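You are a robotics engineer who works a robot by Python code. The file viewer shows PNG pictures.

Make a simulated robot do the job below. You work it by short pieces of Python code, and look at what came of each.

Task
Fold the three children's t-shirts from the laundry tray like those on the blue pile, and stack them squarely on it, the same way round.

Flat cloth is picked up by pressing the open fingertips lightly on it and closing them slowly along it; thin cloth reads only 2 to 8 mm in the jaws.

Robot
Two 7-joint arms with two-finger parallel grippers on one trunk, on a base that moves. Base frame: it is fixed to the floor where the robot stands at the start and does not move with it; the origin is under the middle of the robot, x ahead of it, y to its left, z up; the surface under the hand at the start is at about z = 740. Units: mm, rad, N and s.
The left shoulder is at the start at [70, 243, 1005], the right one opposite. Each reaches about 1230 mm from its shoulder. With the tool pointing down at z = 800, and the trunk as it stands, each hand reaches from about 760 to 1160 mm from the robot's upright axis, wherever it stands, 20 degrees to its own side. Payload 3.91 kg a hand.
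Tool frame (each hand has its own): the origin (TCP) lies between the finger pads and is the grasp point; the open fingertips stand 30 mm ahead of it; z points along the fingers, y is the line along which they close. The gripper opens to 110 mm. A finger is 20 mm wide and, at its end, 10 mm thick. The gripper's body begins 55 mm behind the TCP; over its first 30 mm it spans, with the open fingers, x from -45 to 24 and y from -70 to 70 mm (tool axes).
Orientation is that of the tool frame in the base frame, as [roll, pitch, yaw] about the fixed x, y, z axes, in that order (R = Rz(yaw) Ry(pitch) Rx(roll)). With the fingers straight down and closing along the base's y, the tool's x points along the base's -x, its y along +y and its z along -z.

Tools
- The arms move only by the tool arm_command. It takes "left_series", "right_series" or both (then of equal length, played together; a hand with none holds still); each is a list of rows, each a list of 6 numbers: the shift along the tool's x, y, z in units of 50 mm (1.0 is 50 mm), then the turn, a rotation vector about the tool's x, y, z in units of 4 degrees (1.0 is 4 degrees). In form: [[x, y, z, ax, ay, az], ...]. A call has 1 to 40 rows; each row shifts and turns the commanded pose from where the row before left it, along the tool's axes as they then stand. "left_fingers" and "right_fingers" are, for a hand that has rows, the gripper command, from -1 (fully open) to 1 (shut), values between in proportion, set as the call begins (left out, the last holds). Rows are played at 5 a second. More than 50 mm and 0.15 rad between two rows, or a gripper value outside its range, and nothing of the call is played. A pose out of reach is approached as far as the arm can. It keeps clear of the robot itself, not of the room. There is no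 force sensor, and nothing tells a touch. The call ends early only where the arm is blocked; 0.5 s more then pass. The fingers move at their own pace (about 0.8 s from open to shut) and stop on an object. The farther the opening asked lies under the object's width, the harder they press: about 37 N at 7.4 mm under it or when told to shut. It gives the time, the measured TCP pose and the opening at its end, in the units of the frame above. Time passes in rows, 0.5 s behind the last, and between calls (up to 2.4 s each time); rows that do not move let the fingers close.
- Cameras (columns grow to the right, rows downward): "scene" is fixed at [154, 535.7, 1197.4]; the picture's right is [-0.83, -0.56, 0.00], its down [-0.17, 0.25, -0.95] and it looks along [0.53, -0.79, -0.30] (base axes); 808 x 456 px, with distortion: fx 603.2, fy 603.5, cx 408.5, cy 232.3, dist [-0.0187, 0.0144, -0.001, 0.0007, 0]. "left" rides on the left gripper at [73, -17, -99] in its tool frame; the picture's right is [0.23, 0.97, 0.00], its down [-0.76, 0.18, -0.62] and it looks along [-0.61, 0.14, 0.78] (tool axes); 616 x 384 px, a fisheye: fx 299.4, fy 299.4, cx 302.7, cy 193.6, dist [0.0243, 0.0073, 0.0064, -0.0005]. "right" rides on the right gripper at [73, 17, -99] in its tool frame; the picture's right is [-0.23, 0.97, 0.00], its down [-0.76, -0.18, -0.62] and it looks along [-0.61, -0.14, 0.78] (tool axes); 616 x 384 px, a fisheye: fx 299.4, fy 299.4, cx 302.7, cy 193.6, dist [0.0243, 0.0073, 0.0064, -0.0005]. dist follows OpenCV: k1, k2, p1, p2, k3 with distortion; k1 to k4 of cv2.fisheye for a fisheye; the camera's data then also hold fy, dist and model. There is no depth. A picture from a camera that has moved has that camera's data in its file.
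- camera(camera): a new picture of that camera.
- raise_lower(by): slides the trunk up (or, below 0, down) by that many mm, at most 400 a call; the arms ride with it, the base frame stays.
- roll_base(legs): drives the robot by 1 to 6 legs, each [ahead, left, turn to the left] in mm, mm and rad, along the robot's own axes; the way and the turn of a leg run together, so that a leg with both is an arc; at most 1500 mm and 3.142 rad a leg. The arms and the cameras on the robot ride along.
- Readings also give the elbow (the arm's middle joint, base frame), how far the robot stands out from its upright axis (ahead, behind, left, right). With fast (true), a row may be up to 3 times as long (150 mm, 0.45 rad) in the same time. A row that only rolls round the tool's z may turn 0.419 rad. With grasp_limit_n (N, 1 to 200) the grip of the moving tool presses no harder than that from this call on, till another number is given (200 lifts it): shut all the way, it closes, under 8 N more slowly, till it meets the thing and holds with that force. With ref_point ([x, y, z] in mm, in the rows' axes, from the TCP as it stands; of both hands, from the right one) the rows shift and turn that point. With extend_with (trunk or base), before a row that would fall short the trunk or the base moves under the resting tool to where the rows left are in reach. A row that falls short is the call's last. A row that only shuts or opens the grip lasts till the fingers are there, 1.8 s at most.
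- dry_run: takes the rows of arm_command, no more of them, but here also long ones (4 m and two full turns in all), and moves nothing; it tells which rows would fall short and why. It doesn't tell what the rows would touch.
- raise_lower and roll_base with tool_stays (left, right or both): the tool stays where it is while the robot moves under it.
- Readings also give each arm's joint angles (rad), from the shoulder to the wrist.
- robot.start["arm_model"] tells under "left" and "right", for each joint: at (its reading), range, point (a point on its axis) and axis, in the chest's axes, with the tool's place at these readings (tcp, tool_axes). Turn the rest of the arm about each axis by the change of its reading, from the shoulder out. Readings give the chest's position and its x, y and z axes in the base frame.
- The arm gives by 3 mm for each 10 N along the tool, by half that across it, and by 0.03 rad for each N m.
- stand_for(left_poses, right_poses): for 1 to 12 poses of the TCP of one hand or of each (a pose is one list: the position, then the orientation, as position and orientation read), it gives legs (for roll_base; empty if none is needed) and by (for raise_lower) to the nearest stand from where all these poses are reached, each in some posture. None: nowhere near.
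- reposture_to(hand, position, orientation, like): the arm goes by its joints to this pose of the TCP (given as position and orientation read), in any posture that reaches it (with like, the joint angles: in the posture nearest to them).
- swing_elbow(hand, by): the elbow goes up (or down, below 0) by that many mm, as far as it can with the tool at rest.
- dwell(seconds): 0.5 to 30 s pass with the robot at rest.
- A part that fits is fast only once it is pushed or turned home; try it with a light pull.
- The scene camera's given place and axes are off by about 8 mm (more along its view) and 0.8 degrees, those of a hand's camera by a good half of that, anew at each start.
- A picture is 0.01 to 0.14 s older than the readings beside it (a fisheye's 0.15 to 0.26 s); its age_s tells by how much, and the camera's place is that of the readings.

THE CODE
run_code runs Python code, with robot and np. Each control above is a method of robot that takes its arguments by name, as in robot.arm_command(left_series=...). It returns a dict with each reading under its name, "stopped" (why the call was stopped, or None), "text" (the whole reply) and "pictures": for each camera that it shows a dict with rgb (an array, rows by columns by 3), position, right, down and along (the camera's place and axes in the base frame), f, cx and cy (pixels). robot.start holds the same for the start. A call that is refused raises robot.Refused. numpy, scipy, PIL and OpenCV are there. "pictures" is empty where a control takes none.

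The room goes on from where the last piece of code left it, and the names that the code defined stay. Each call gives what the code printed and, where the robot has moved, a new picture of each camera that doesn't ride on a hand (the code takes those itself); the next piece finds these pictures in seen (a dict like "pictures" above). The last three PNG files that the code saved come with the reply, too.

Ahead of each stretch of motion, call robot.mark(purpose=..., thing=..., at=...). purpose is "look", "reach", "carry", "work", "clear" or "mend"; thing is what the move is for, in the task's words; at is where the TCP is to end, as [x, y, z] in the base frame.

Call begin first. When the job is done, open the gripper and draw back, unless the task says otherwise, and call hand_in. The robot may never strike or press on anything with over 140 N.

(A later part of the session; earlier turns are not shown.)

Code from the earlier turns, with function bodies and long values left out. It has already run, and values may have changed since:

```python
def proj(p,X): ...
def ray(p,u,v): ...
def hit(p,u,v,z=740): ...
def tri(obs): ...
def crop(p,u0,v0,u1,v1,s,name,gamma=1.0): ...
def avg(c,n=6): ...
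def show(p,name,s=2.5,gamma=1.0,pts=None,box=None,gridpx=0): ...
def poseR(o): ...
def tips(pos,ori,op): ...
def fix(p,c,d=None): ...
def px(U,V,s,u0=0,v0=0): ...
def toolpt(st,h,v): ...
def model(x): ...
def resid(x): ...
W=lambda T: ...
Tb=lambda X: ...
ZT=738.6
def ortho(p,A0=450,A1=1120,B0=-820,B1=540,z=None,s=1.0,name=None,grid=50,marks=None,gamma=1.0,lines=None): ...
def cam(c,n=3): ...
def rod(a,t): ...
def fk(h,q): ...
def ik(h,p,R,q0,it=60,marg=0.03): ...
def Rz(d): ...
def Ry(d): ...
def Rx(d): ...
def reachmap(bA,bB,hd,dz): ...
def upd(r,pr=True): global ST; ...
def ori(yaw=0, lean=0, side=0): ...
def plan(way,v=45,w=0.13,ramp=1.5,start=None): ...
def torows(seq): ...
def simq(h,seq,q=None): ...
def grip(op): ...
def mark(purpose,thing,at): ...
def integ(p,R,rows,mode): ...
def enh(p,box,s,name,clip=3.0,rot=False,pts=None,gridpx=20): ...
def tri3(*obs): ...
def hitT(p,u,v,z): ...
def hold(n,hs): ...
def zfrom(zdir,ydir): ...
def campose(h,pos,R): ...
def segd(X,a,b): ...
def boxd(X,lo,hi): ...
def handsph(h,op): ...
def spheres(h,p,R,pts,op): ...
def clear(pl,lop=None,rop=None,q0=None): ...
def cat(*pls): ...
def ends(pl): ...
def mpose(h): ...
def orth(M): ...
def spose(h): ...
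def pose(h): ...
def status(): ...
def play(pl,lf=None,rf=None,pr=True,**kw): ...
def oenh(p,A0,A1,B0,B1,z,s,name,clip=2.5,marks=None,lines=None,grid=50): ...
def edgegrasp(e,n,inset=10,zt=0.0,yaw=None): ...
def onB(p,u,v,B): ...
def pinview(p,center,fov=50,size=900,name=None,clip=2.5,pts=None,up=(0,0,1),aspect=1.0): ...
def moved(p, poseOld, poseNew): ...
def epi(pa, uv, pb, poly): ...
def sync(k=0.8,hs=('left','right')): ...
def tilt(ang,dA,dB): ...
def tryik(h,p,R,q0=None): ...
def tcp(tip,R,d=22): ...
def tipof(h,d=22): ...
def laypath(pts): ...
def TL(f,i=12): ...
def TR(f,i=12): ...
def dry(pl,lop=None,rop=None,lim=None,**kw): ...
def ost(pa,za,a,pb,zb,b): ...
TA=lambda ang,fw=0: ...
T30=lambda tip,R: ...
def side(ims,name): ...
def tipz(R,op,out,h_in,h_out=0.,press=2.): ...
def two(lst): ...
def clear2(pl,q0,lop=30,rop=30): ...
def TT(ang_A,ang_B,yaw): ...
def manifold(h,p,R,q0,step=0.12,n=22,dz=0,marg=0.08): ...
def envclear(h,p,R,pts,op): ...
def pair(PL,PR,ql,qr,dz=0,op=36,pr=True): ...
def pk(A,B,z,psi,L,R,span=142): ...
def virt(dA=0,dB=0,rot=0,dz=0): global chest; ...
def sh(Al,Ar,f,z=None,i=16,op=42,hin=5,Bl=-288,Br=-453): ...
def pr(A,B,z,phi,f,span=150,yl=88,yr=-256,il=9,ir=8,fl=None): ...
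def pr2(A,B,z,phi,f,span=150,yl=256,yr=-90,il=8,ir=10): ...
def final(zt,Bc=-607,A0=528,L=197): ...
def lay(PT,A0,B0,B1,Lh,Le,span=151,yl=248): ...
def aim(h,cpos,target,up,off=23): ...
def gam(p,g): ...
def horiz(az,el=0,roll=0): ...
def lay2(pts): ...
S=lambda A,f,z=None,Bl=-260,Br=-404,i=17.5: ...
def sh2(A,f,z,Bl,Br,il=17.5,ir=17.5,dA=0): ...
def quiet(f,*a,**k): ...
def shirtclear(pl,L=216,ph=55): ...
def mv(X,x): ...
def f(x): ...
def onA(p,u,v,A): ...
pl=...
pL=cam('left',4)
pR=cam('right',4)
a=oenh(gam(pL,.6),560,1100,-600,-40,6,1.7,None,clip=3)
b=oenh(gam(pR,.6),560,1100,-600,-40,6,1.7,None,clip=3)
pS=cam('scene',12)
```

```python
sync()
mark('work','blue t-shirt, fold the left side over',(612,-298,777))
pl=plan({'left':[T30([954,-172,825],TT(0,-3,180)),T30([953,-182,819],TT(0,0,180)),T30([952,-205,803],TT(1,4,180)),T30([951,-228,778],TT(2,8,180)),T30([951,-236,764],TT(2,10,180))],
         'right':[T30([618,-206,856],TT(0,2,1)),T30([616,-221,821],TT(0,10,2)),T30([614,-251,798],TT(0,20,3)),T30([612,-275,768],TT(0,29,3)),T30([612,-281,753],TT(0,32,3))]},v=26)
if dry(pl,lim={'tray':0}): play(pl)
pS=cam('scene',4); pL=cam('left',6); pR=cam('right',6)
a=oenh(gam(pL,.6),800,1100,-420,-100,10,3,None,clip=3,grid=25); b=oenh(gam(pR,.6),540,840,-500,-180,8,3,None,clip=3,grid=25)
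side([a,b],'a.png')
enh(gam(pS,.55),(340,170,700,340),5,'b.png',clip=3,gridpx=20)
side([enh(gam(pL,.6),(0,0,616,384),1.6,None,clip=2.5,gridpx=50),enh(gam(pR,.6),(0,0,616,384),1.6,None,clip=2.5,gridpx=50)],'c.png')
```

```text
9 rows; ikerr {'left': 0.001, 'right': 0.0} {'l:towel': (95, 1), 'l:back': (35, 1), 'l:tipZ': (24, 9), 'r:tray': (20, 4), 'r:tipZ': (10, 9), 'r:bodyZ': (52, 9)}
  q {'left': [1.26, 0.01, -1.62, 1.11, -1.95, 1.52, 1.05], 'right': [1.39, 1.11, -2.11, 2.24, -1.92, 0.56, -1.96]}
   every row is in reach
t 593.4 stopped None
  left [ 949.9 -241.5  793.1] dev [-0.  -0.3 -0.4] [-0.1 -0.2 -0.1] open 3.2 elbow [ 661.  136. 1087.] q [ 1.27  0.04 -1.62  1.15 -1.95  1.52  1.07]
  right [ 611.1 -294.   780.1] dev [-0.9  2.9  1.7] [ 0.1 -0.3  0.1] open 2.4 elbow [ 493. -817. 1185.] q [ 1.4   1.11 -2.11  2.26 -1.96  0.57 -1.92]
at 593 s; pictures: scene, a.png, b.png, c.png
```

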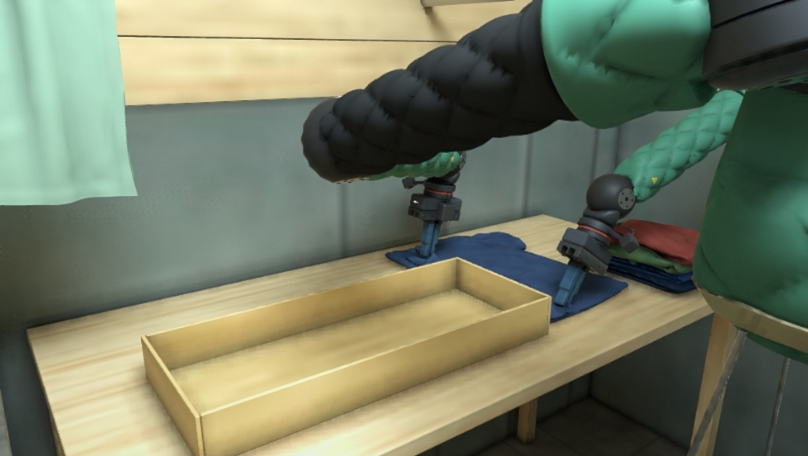

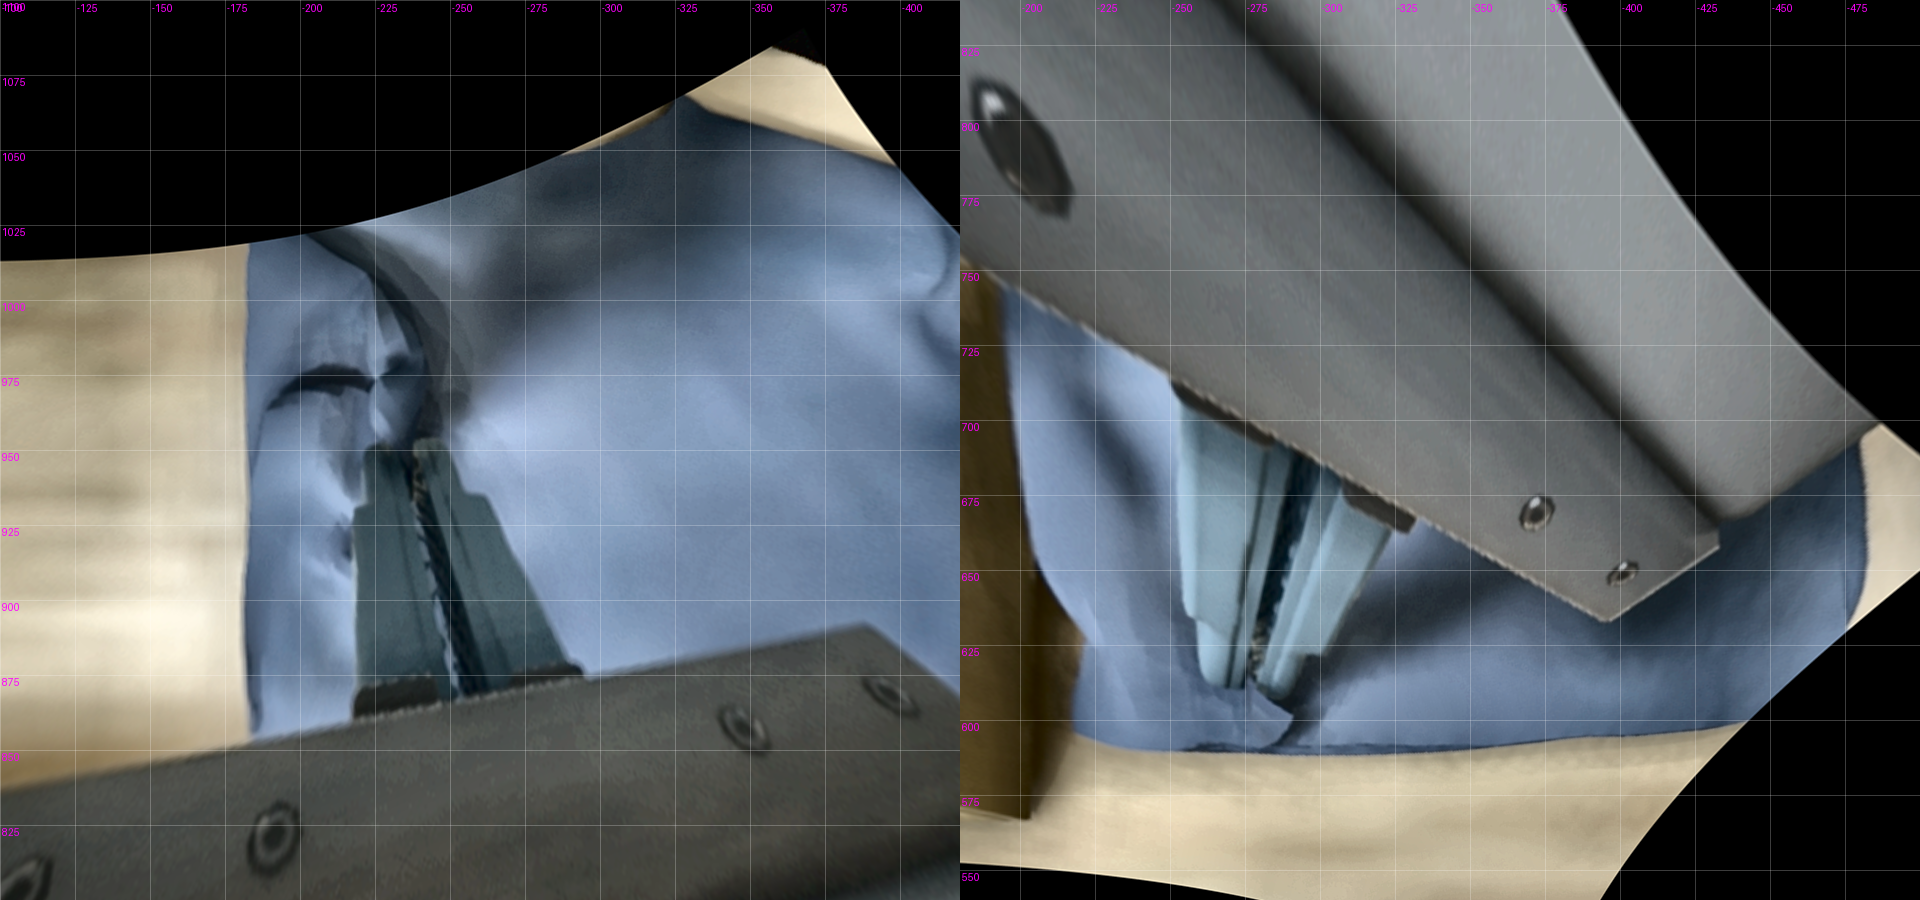

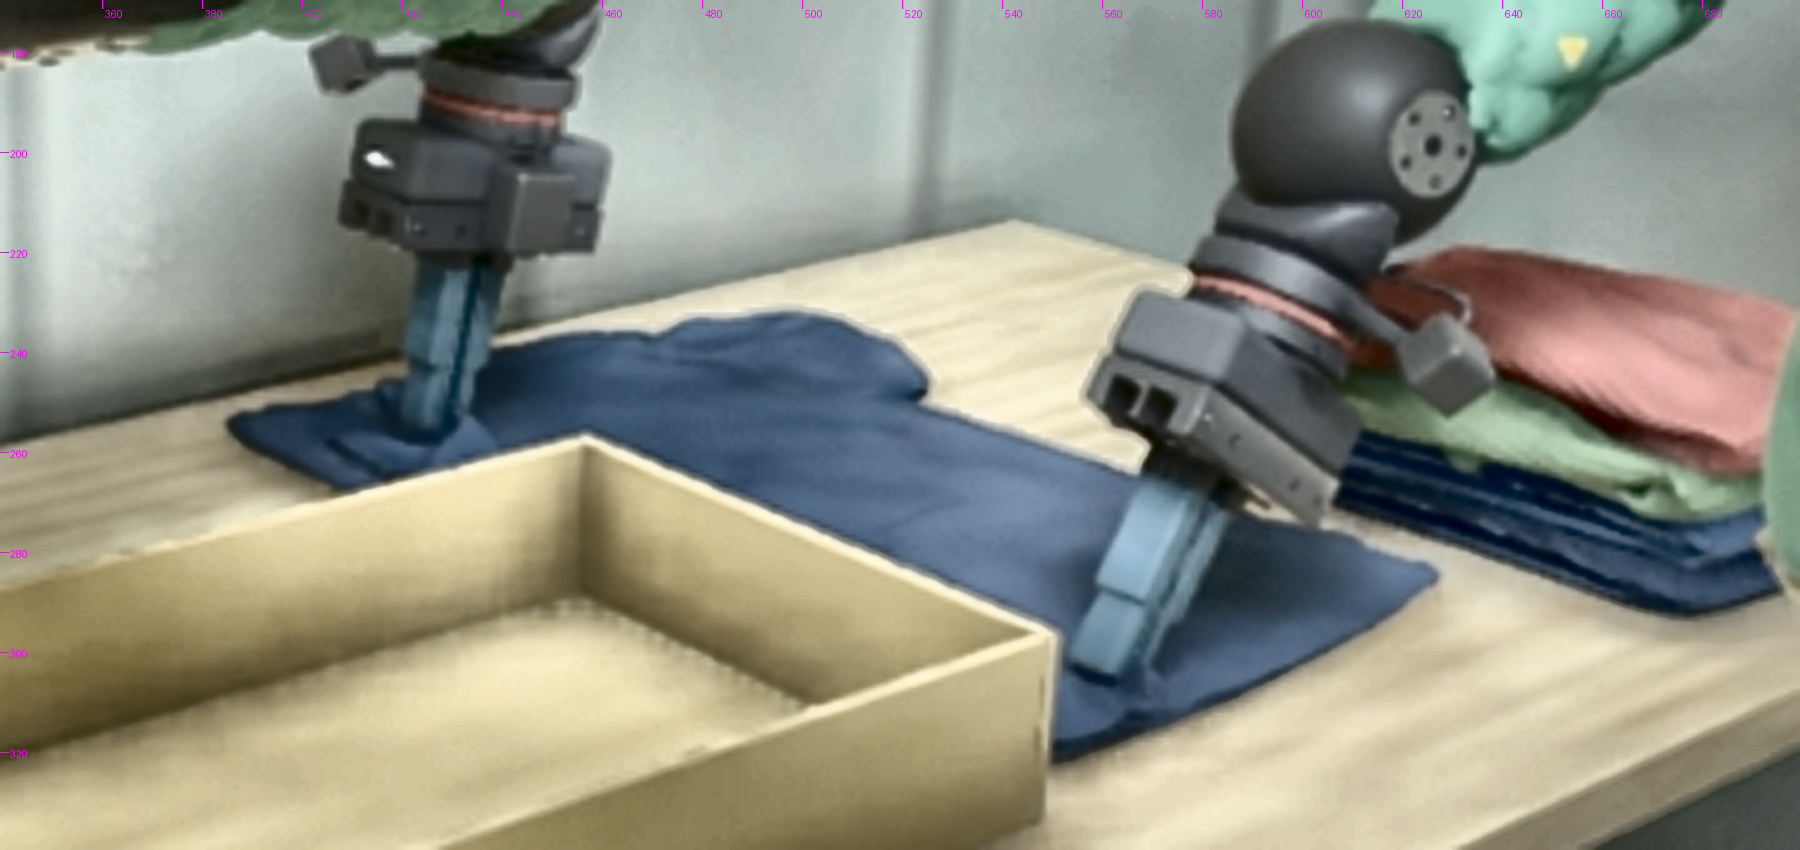

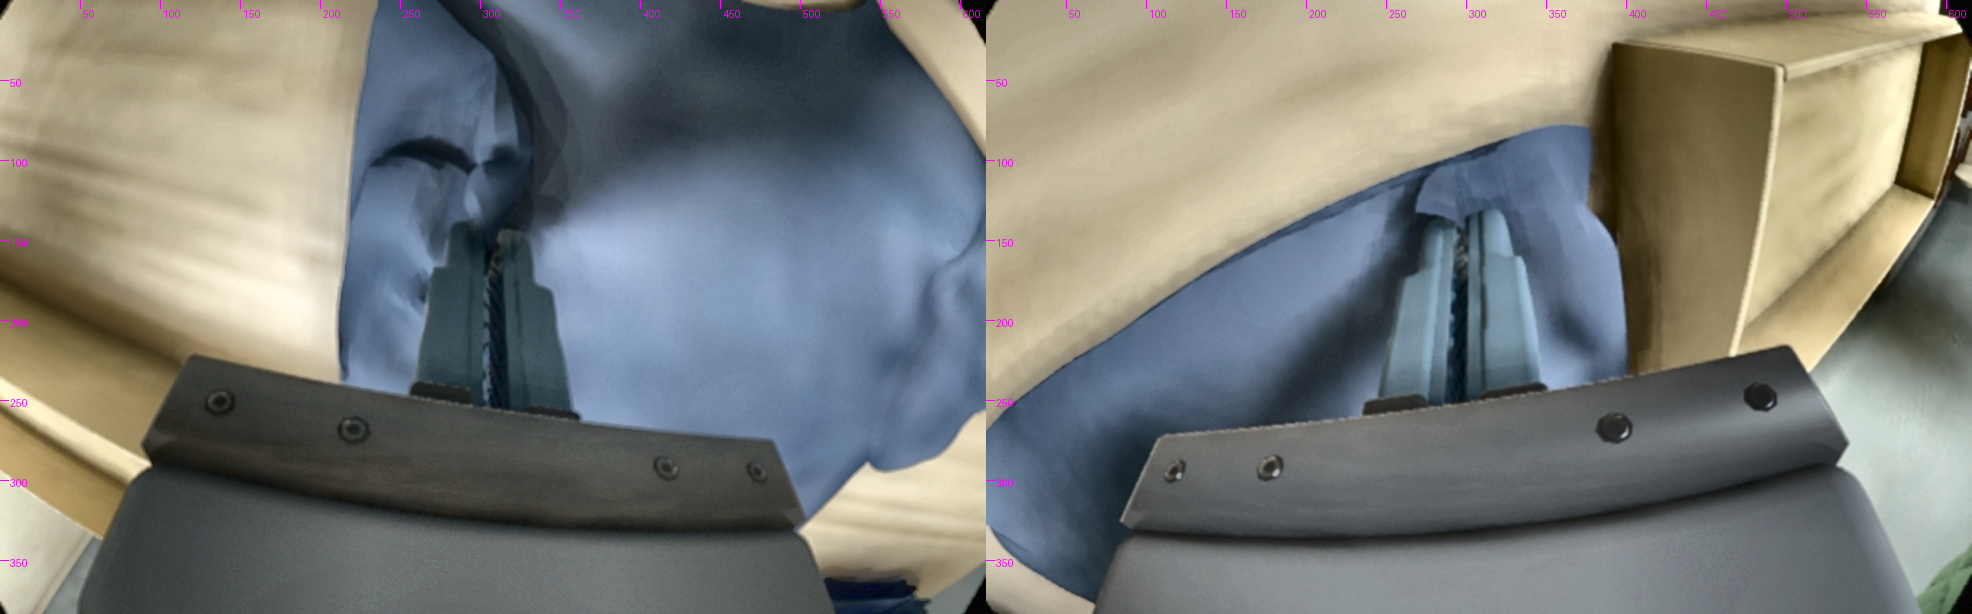

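```python
pL=cam('left',14); pR=cam('right',14)
side([enh(gam(pL,.5),(190,0,380,260),4.4,None,clip=6,gridpx=20),enh(gam(pR,.5),(230,50,430,250),5.2,None,clip=6,gridpx=20)],'c.png')
```

```text
at 593 s; pictures: c.png
```

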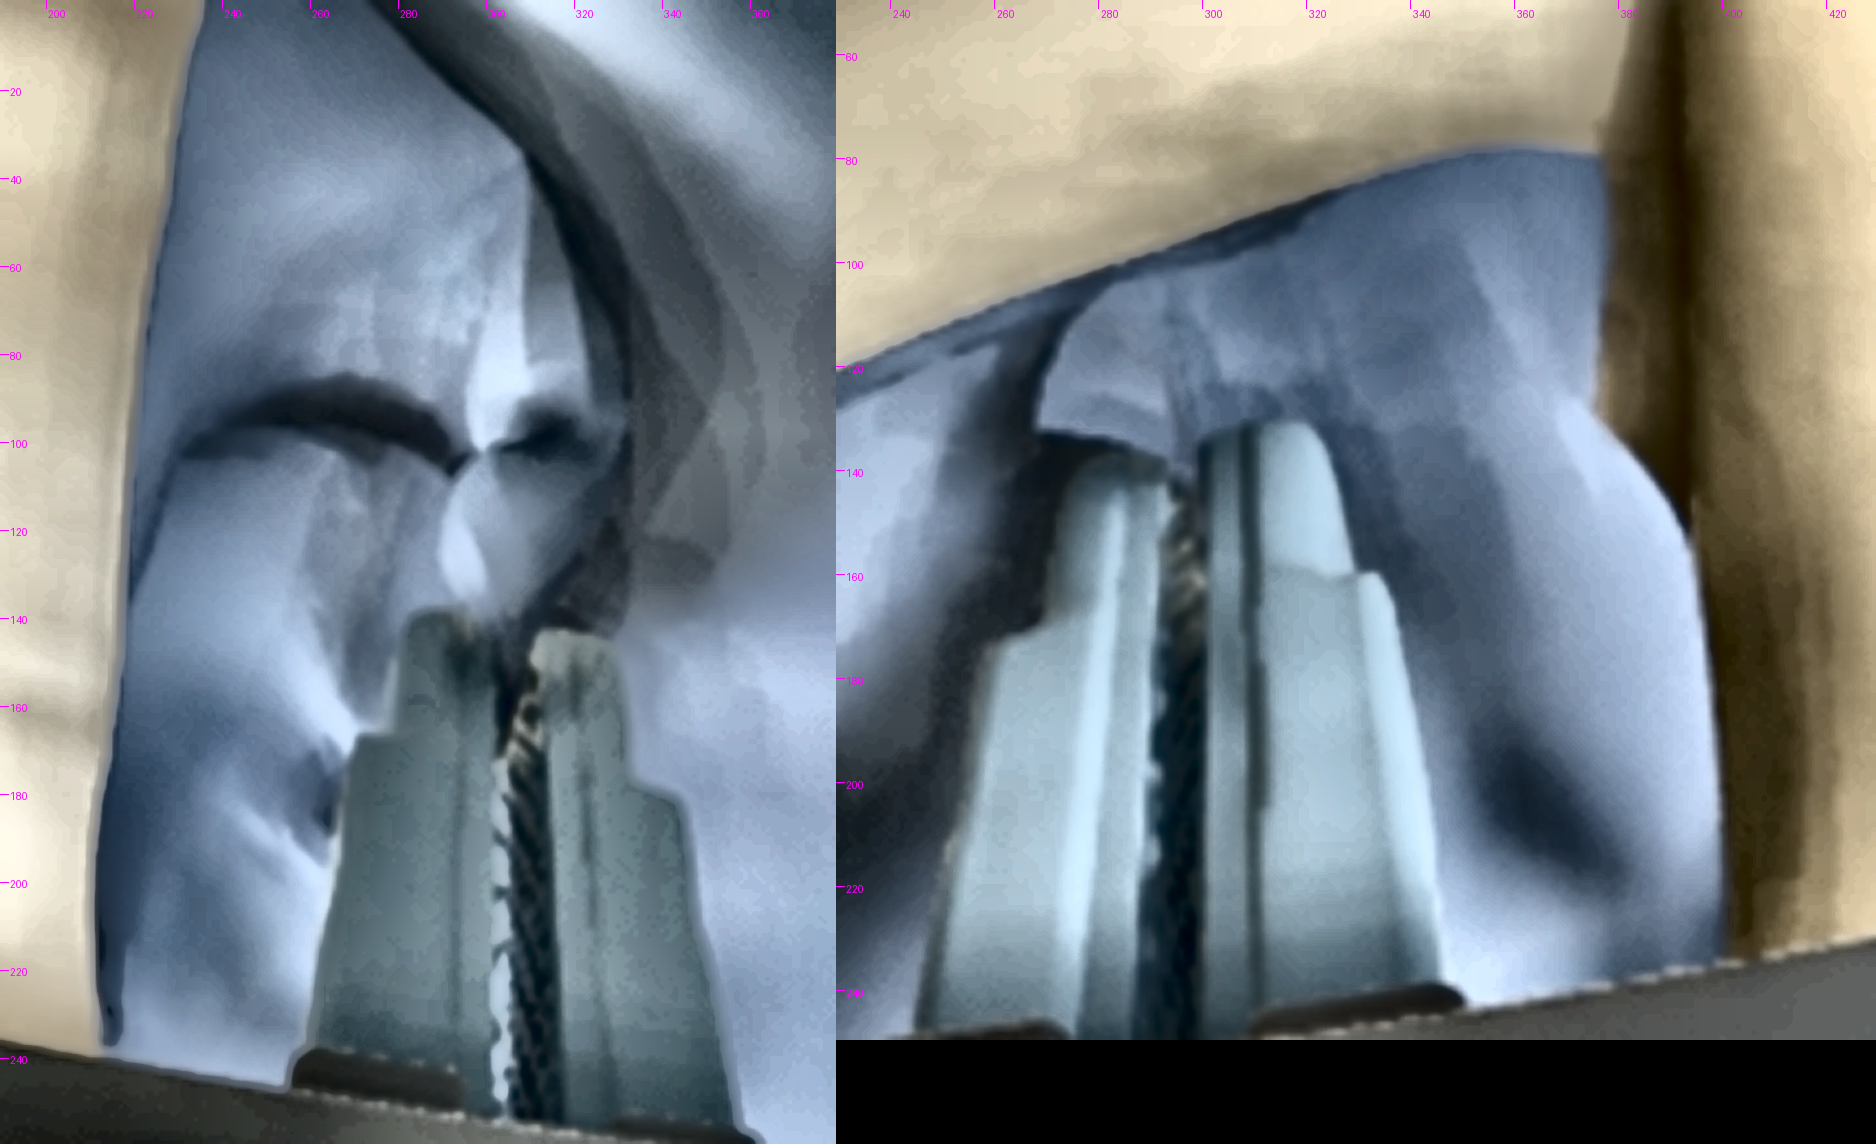

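```python
sync()
mark('work','blue t-shirt, fold the left side over',(950,-276,795))
pl=plan({'left':[T30([951,-250,782],TT(2,11,180)),T30([951,-266,780],TT(2,13,180)),T30([951,-272,768],TT(2,14,180))]},v=18)
if dry(pl,lim={'tray':0}): play(pl)
pS=cam('scene',4); pL=cam('left',10); pR=cam('right',6)
a=oenh(gam(pL,.55),800,1100,-420,-100,12,3,None,clip=4,grid=25); b=oenh(gam(pR,.6),540,840,-500,-180,8,3,None,clip=3,grid=25)
side([a,b],'a.png')
enh(gam(pS,.5),(370,210,560,320),9,'b.png',clip=4,gridpx=20)
enh(gam(pL,.5),(130,0,400,270),4,'c.png',clip=6,gridpx=20)
```

```text
5 rows; ikerr {'left': 0.001, 'right': 0.001} {'l:back': (43, 5), 'l:tipZ': (27, 5)}
  q {'left': [1.27, -0.08, -1.65, 1.02, -1.95, 1.56, 1.05]}
   every row is in reach
t 594.7 stopped None
  left [ 949.6 -278.1  796.4] dev [-0.3  1.1 -0.7] [0.2 0.4 0.2] open 3.2 elbow [ 665.   87. 1092.] q [ 1.28 -0.06 -1.65  1.06 -1.95  1.57  1.07]
  right [ 611.3 -293.8  780.3] dev [-0.1  1.6  0.2] [-0.1  0.   0.1] open 2.4 elbow [ 494. -820. 1186.] q [ 1.4   1.11 -2.11  2.26 -1.96  0.57 -1.92]
at 595 s; pictures: scene, a.png, b.png, c.png
```

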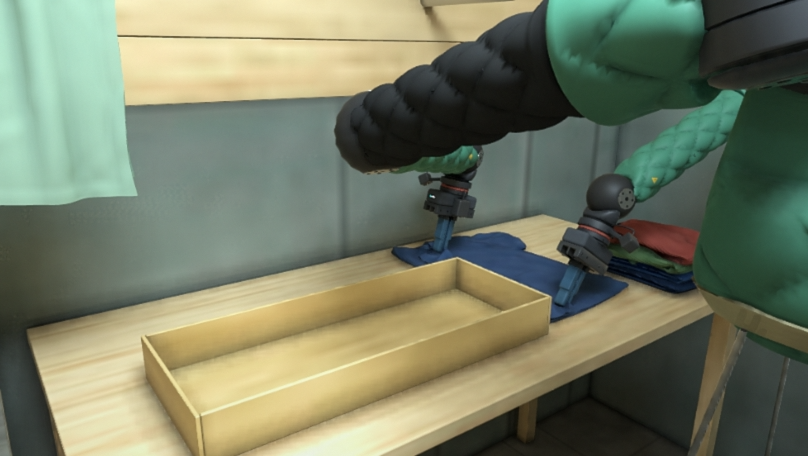

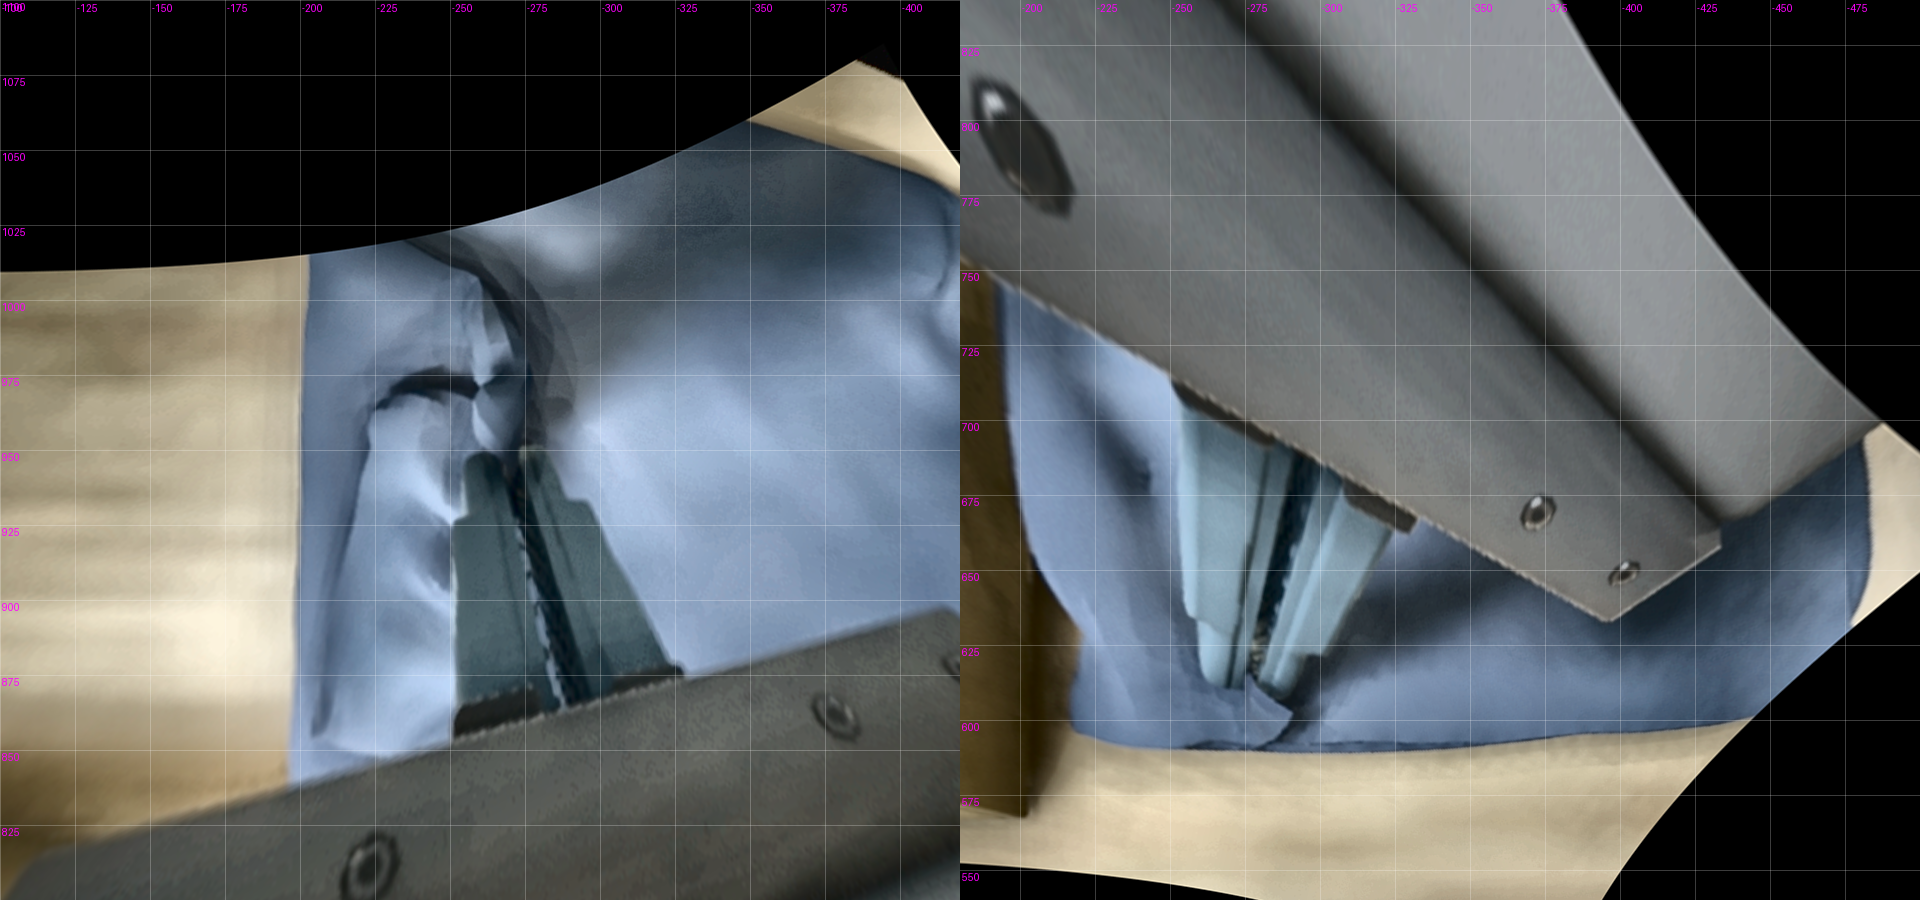

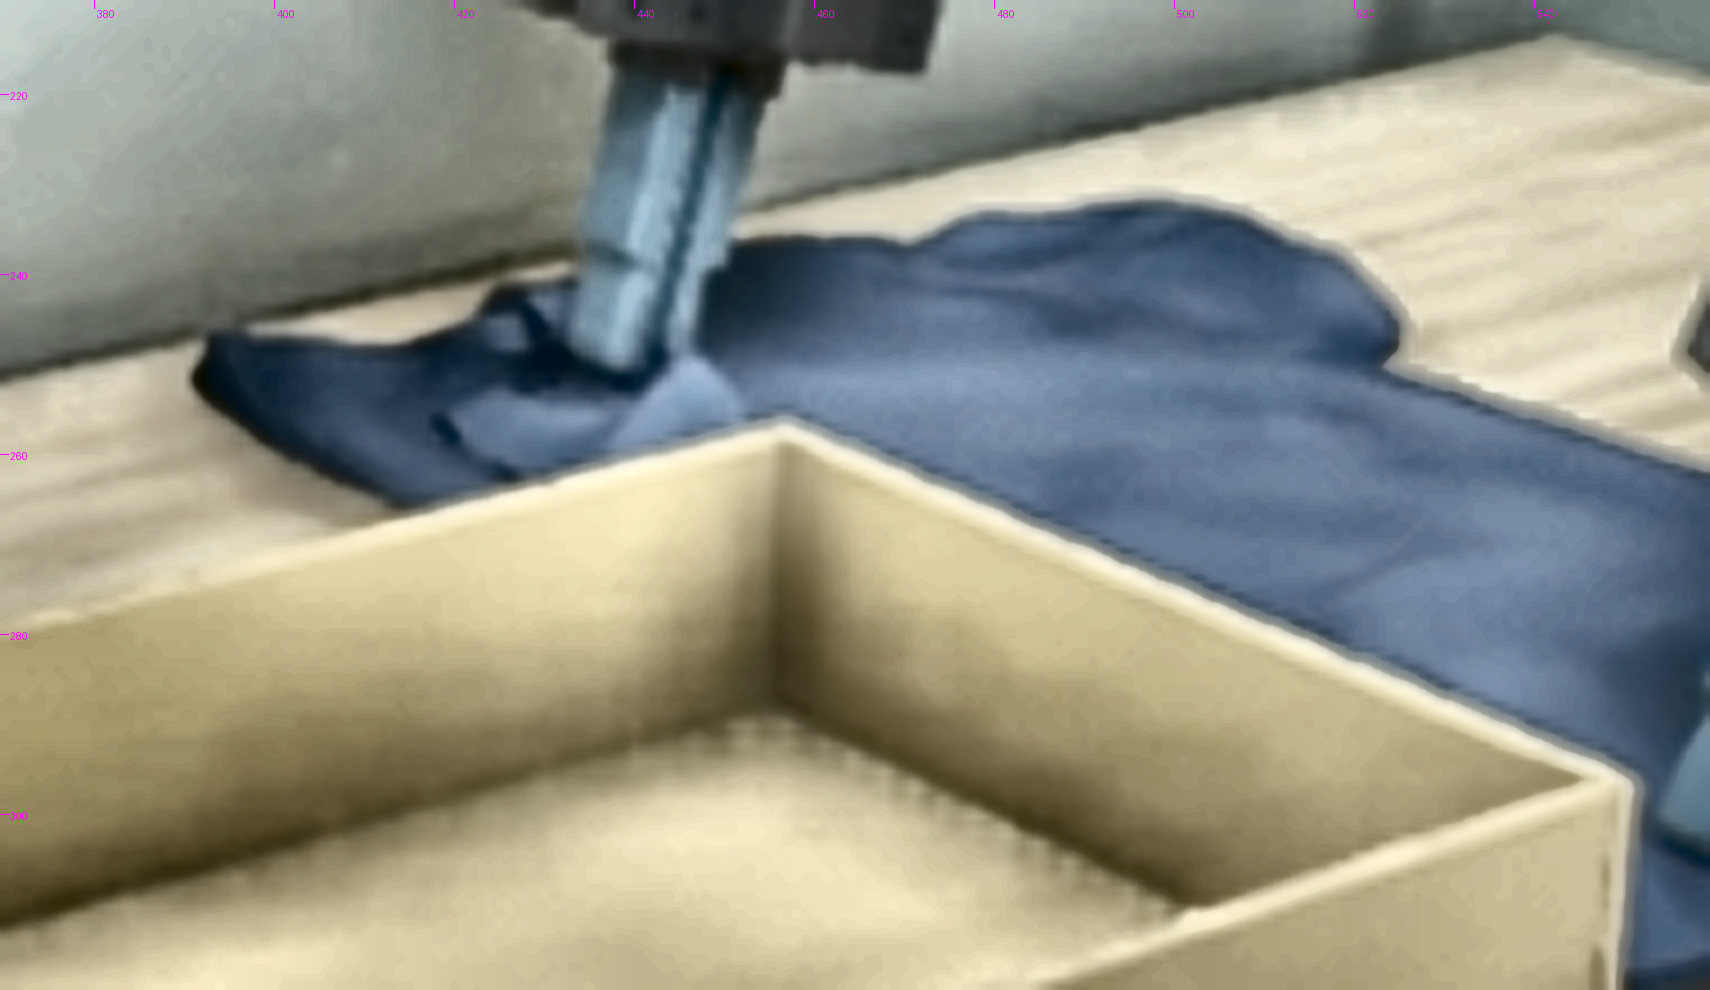

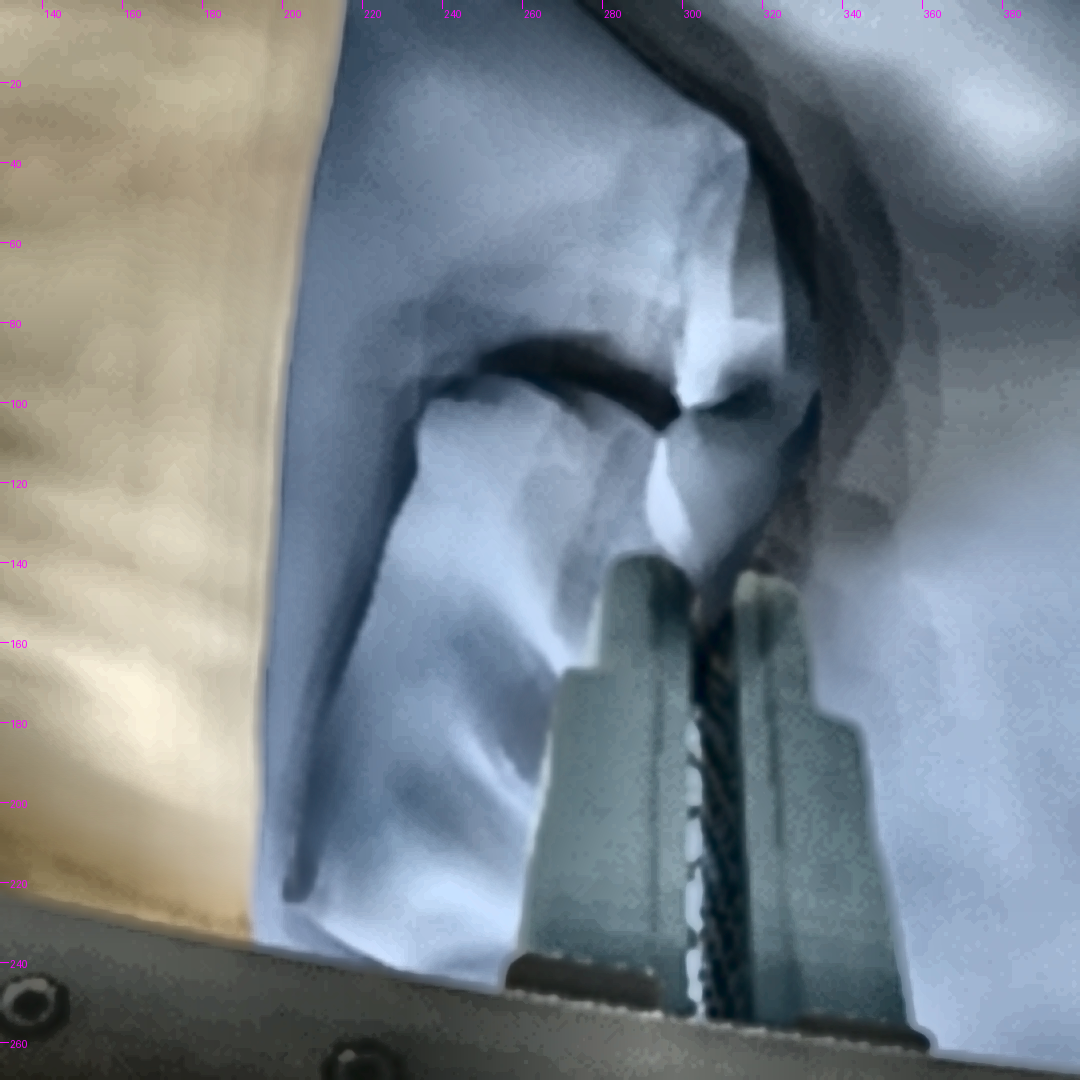

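```python
print(tri3((pL,234,101),(pS,419,257)))
pL4=pL
sync(hs=('left',))
mark('reach','blue t-shirt, doubled left cuff',(932,-232,815))
pl=plan({'left':[T30([951,-272,762],TT(2,12,180))]},v=18)
play(pl,lf=26,pr=False)
play(hold(1,['left']),lf=26,pr=False)
pl=plan({'left':[T30([950,-274,785],TT(2,9,181)),T30([940,-252,797],TT(1,3,184)),T30([932,-234,790],TT(0,0,187))]},v=30)
if dry(pl,26): play(pl)
pS=cam('scene',8); pL=cam('left',10)
a=oenh(gam(pL,.55),800,1100,-420,-100,16,3,'a.png',clip=4,grid=25)
enh(gam(pS,.5),(380,220,480,280),15,'b.png',clip=4,gridpx=10)
enh(gam(pL,.5),(170,0,440,270),4,'c.png',clip=6,gridpx=20)
```

```text
(array([ 963.2, -225.5,  756.9]), array([0.6, 0.6]))
5 rows; ikerr {'left': 0.0, 'right': 0.001} {'l:back': (44, 1), 'l:tipZ': (29, 1)}
  q {'left': [1.24, 0.11, -1.53, 1.25, -1.89, 1.47, 1.17]}
   every row is in reach
t 597.5 stopped None
  left [ 932.8 -236.9  820.8] dev [ 0.8 -2.9  0.8] [ 0.2 -0.   0.2] open 26.2 elbow [ 653.  184. 1080.] q [ 1.24  0.12 -1.53  1.27 -1.89  1.48  1.2 ]
  right [ 611.  -294.4  780.3] dev [-0.3  1.   0.2] [-0.1  0.   0.1] open 2.4 elbow [ 492. -819. 1188.] q [ 1.4   1.11 -2.11  2.26 -1.95  0.57 -1.92]
at 597 s; pictures: scene, a.png, b.png, c.png
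```

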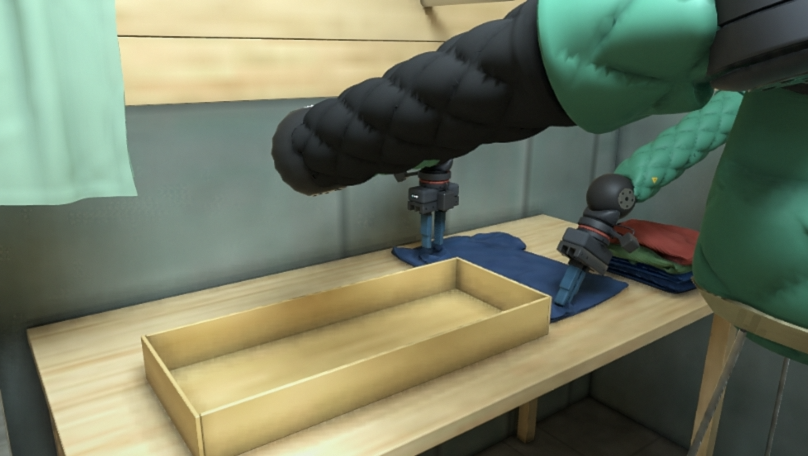

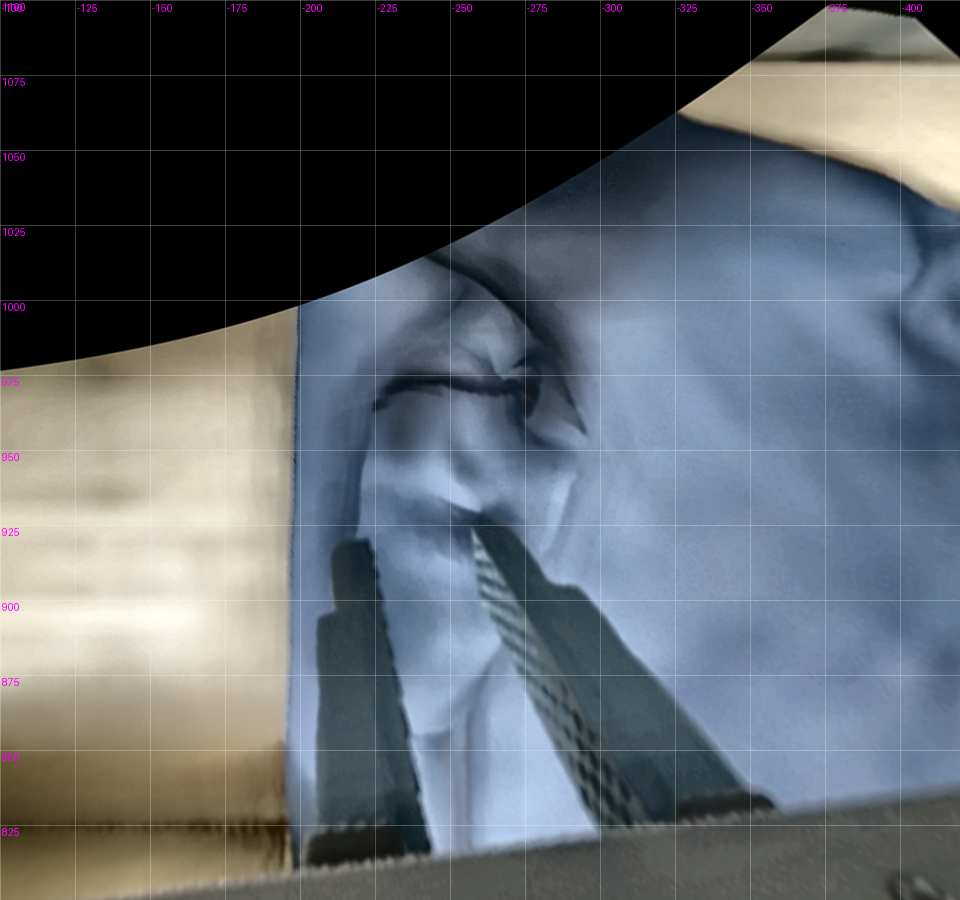

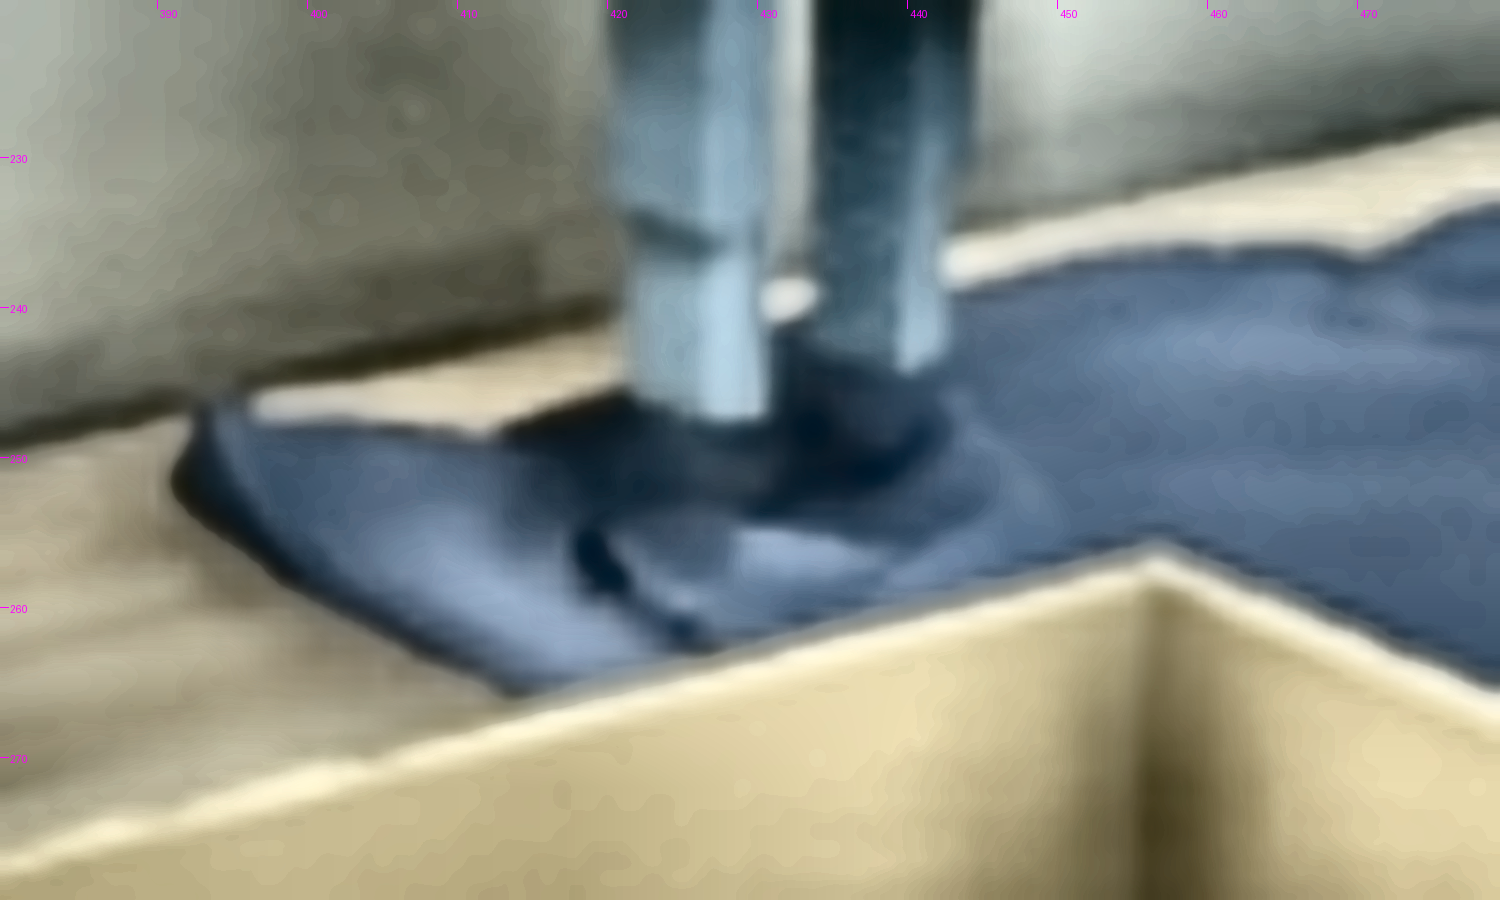

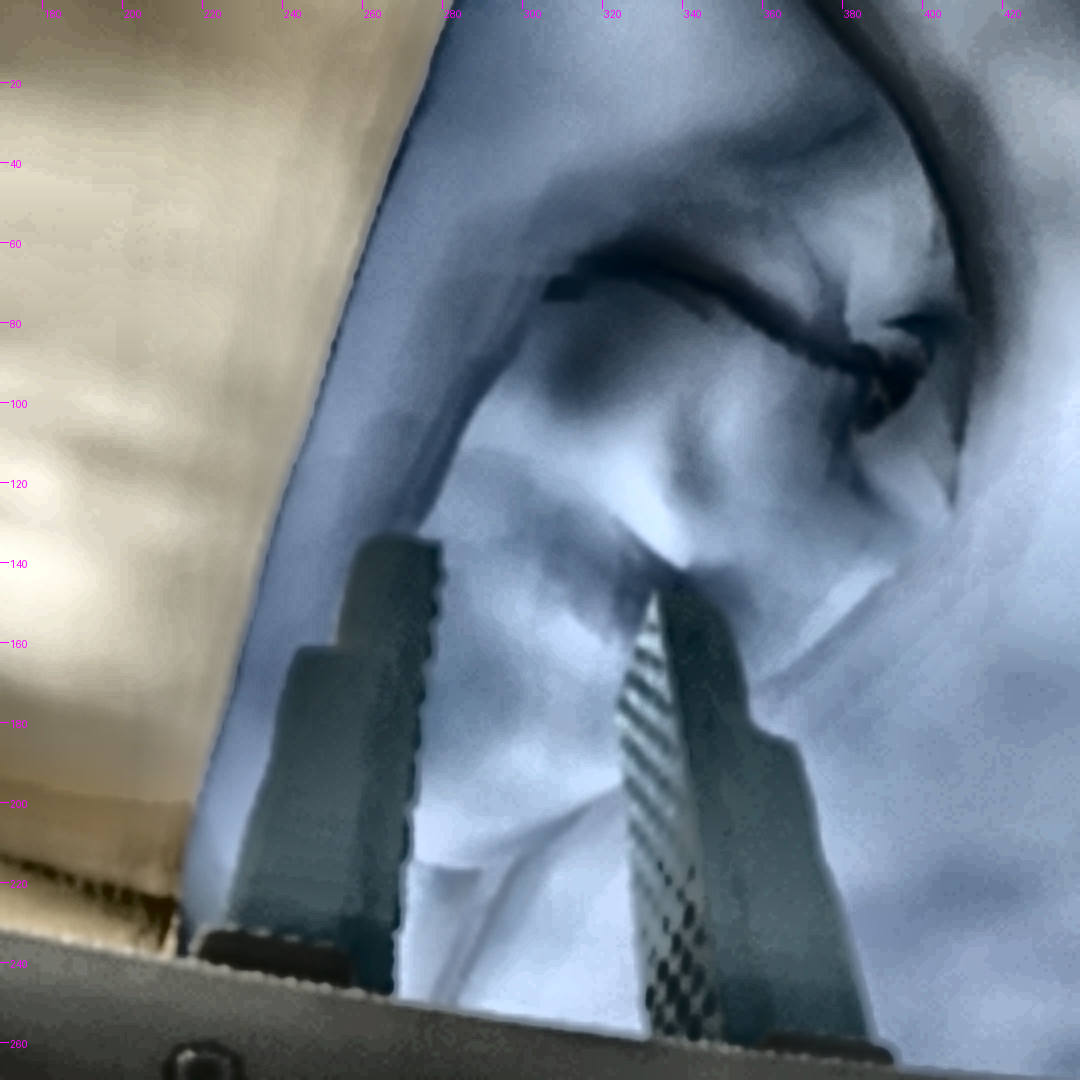

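```python
sync(hs=('left',))
mark('reach','blue t-shirt, doubled left cuff',(940,-241,782))
RLc=TT(0,0,184)
pl=plan({'left':[T30([939,-240,770],RLc),T30([940,-241,ZT+13],RLc)]},v=16)
play(pl,lf=28,pr=False)
p1=cam('left',4)
play(hold(2,['left']),lf=0)
pL=cam('left',4)
side([enh(gam(p1,.5),(170,0,440,270),3.4,None,clip=5,gridpx=20),enh(gam(pL,.5),(170,0,440,270),3.4,None,clip=5,gridpx=20)],'c.png')
```

```text
t 604.2 stopped None
  left [ 940.7 -241.5  782.6] dev [ 0.7 -0.5  1. ] [ 0.  -0.2 -0.2] open 2.8 elbow [ 648.  167. 1063.] q [ 1.22  0.09 -1.55  1.2  -1.91  1.42  1.1 ]
  right [ 611.  -294.1  780.3] dev [-0.3  1.3  0.2] [-0.1  0.   0.1] open 2.4 elbow [ 494. -819. 1186.] q [ 1.4   1.11 -2.11  2.26 -1.95  0.57 -1.92]
at 604 s; pictures: scene, c.png
```

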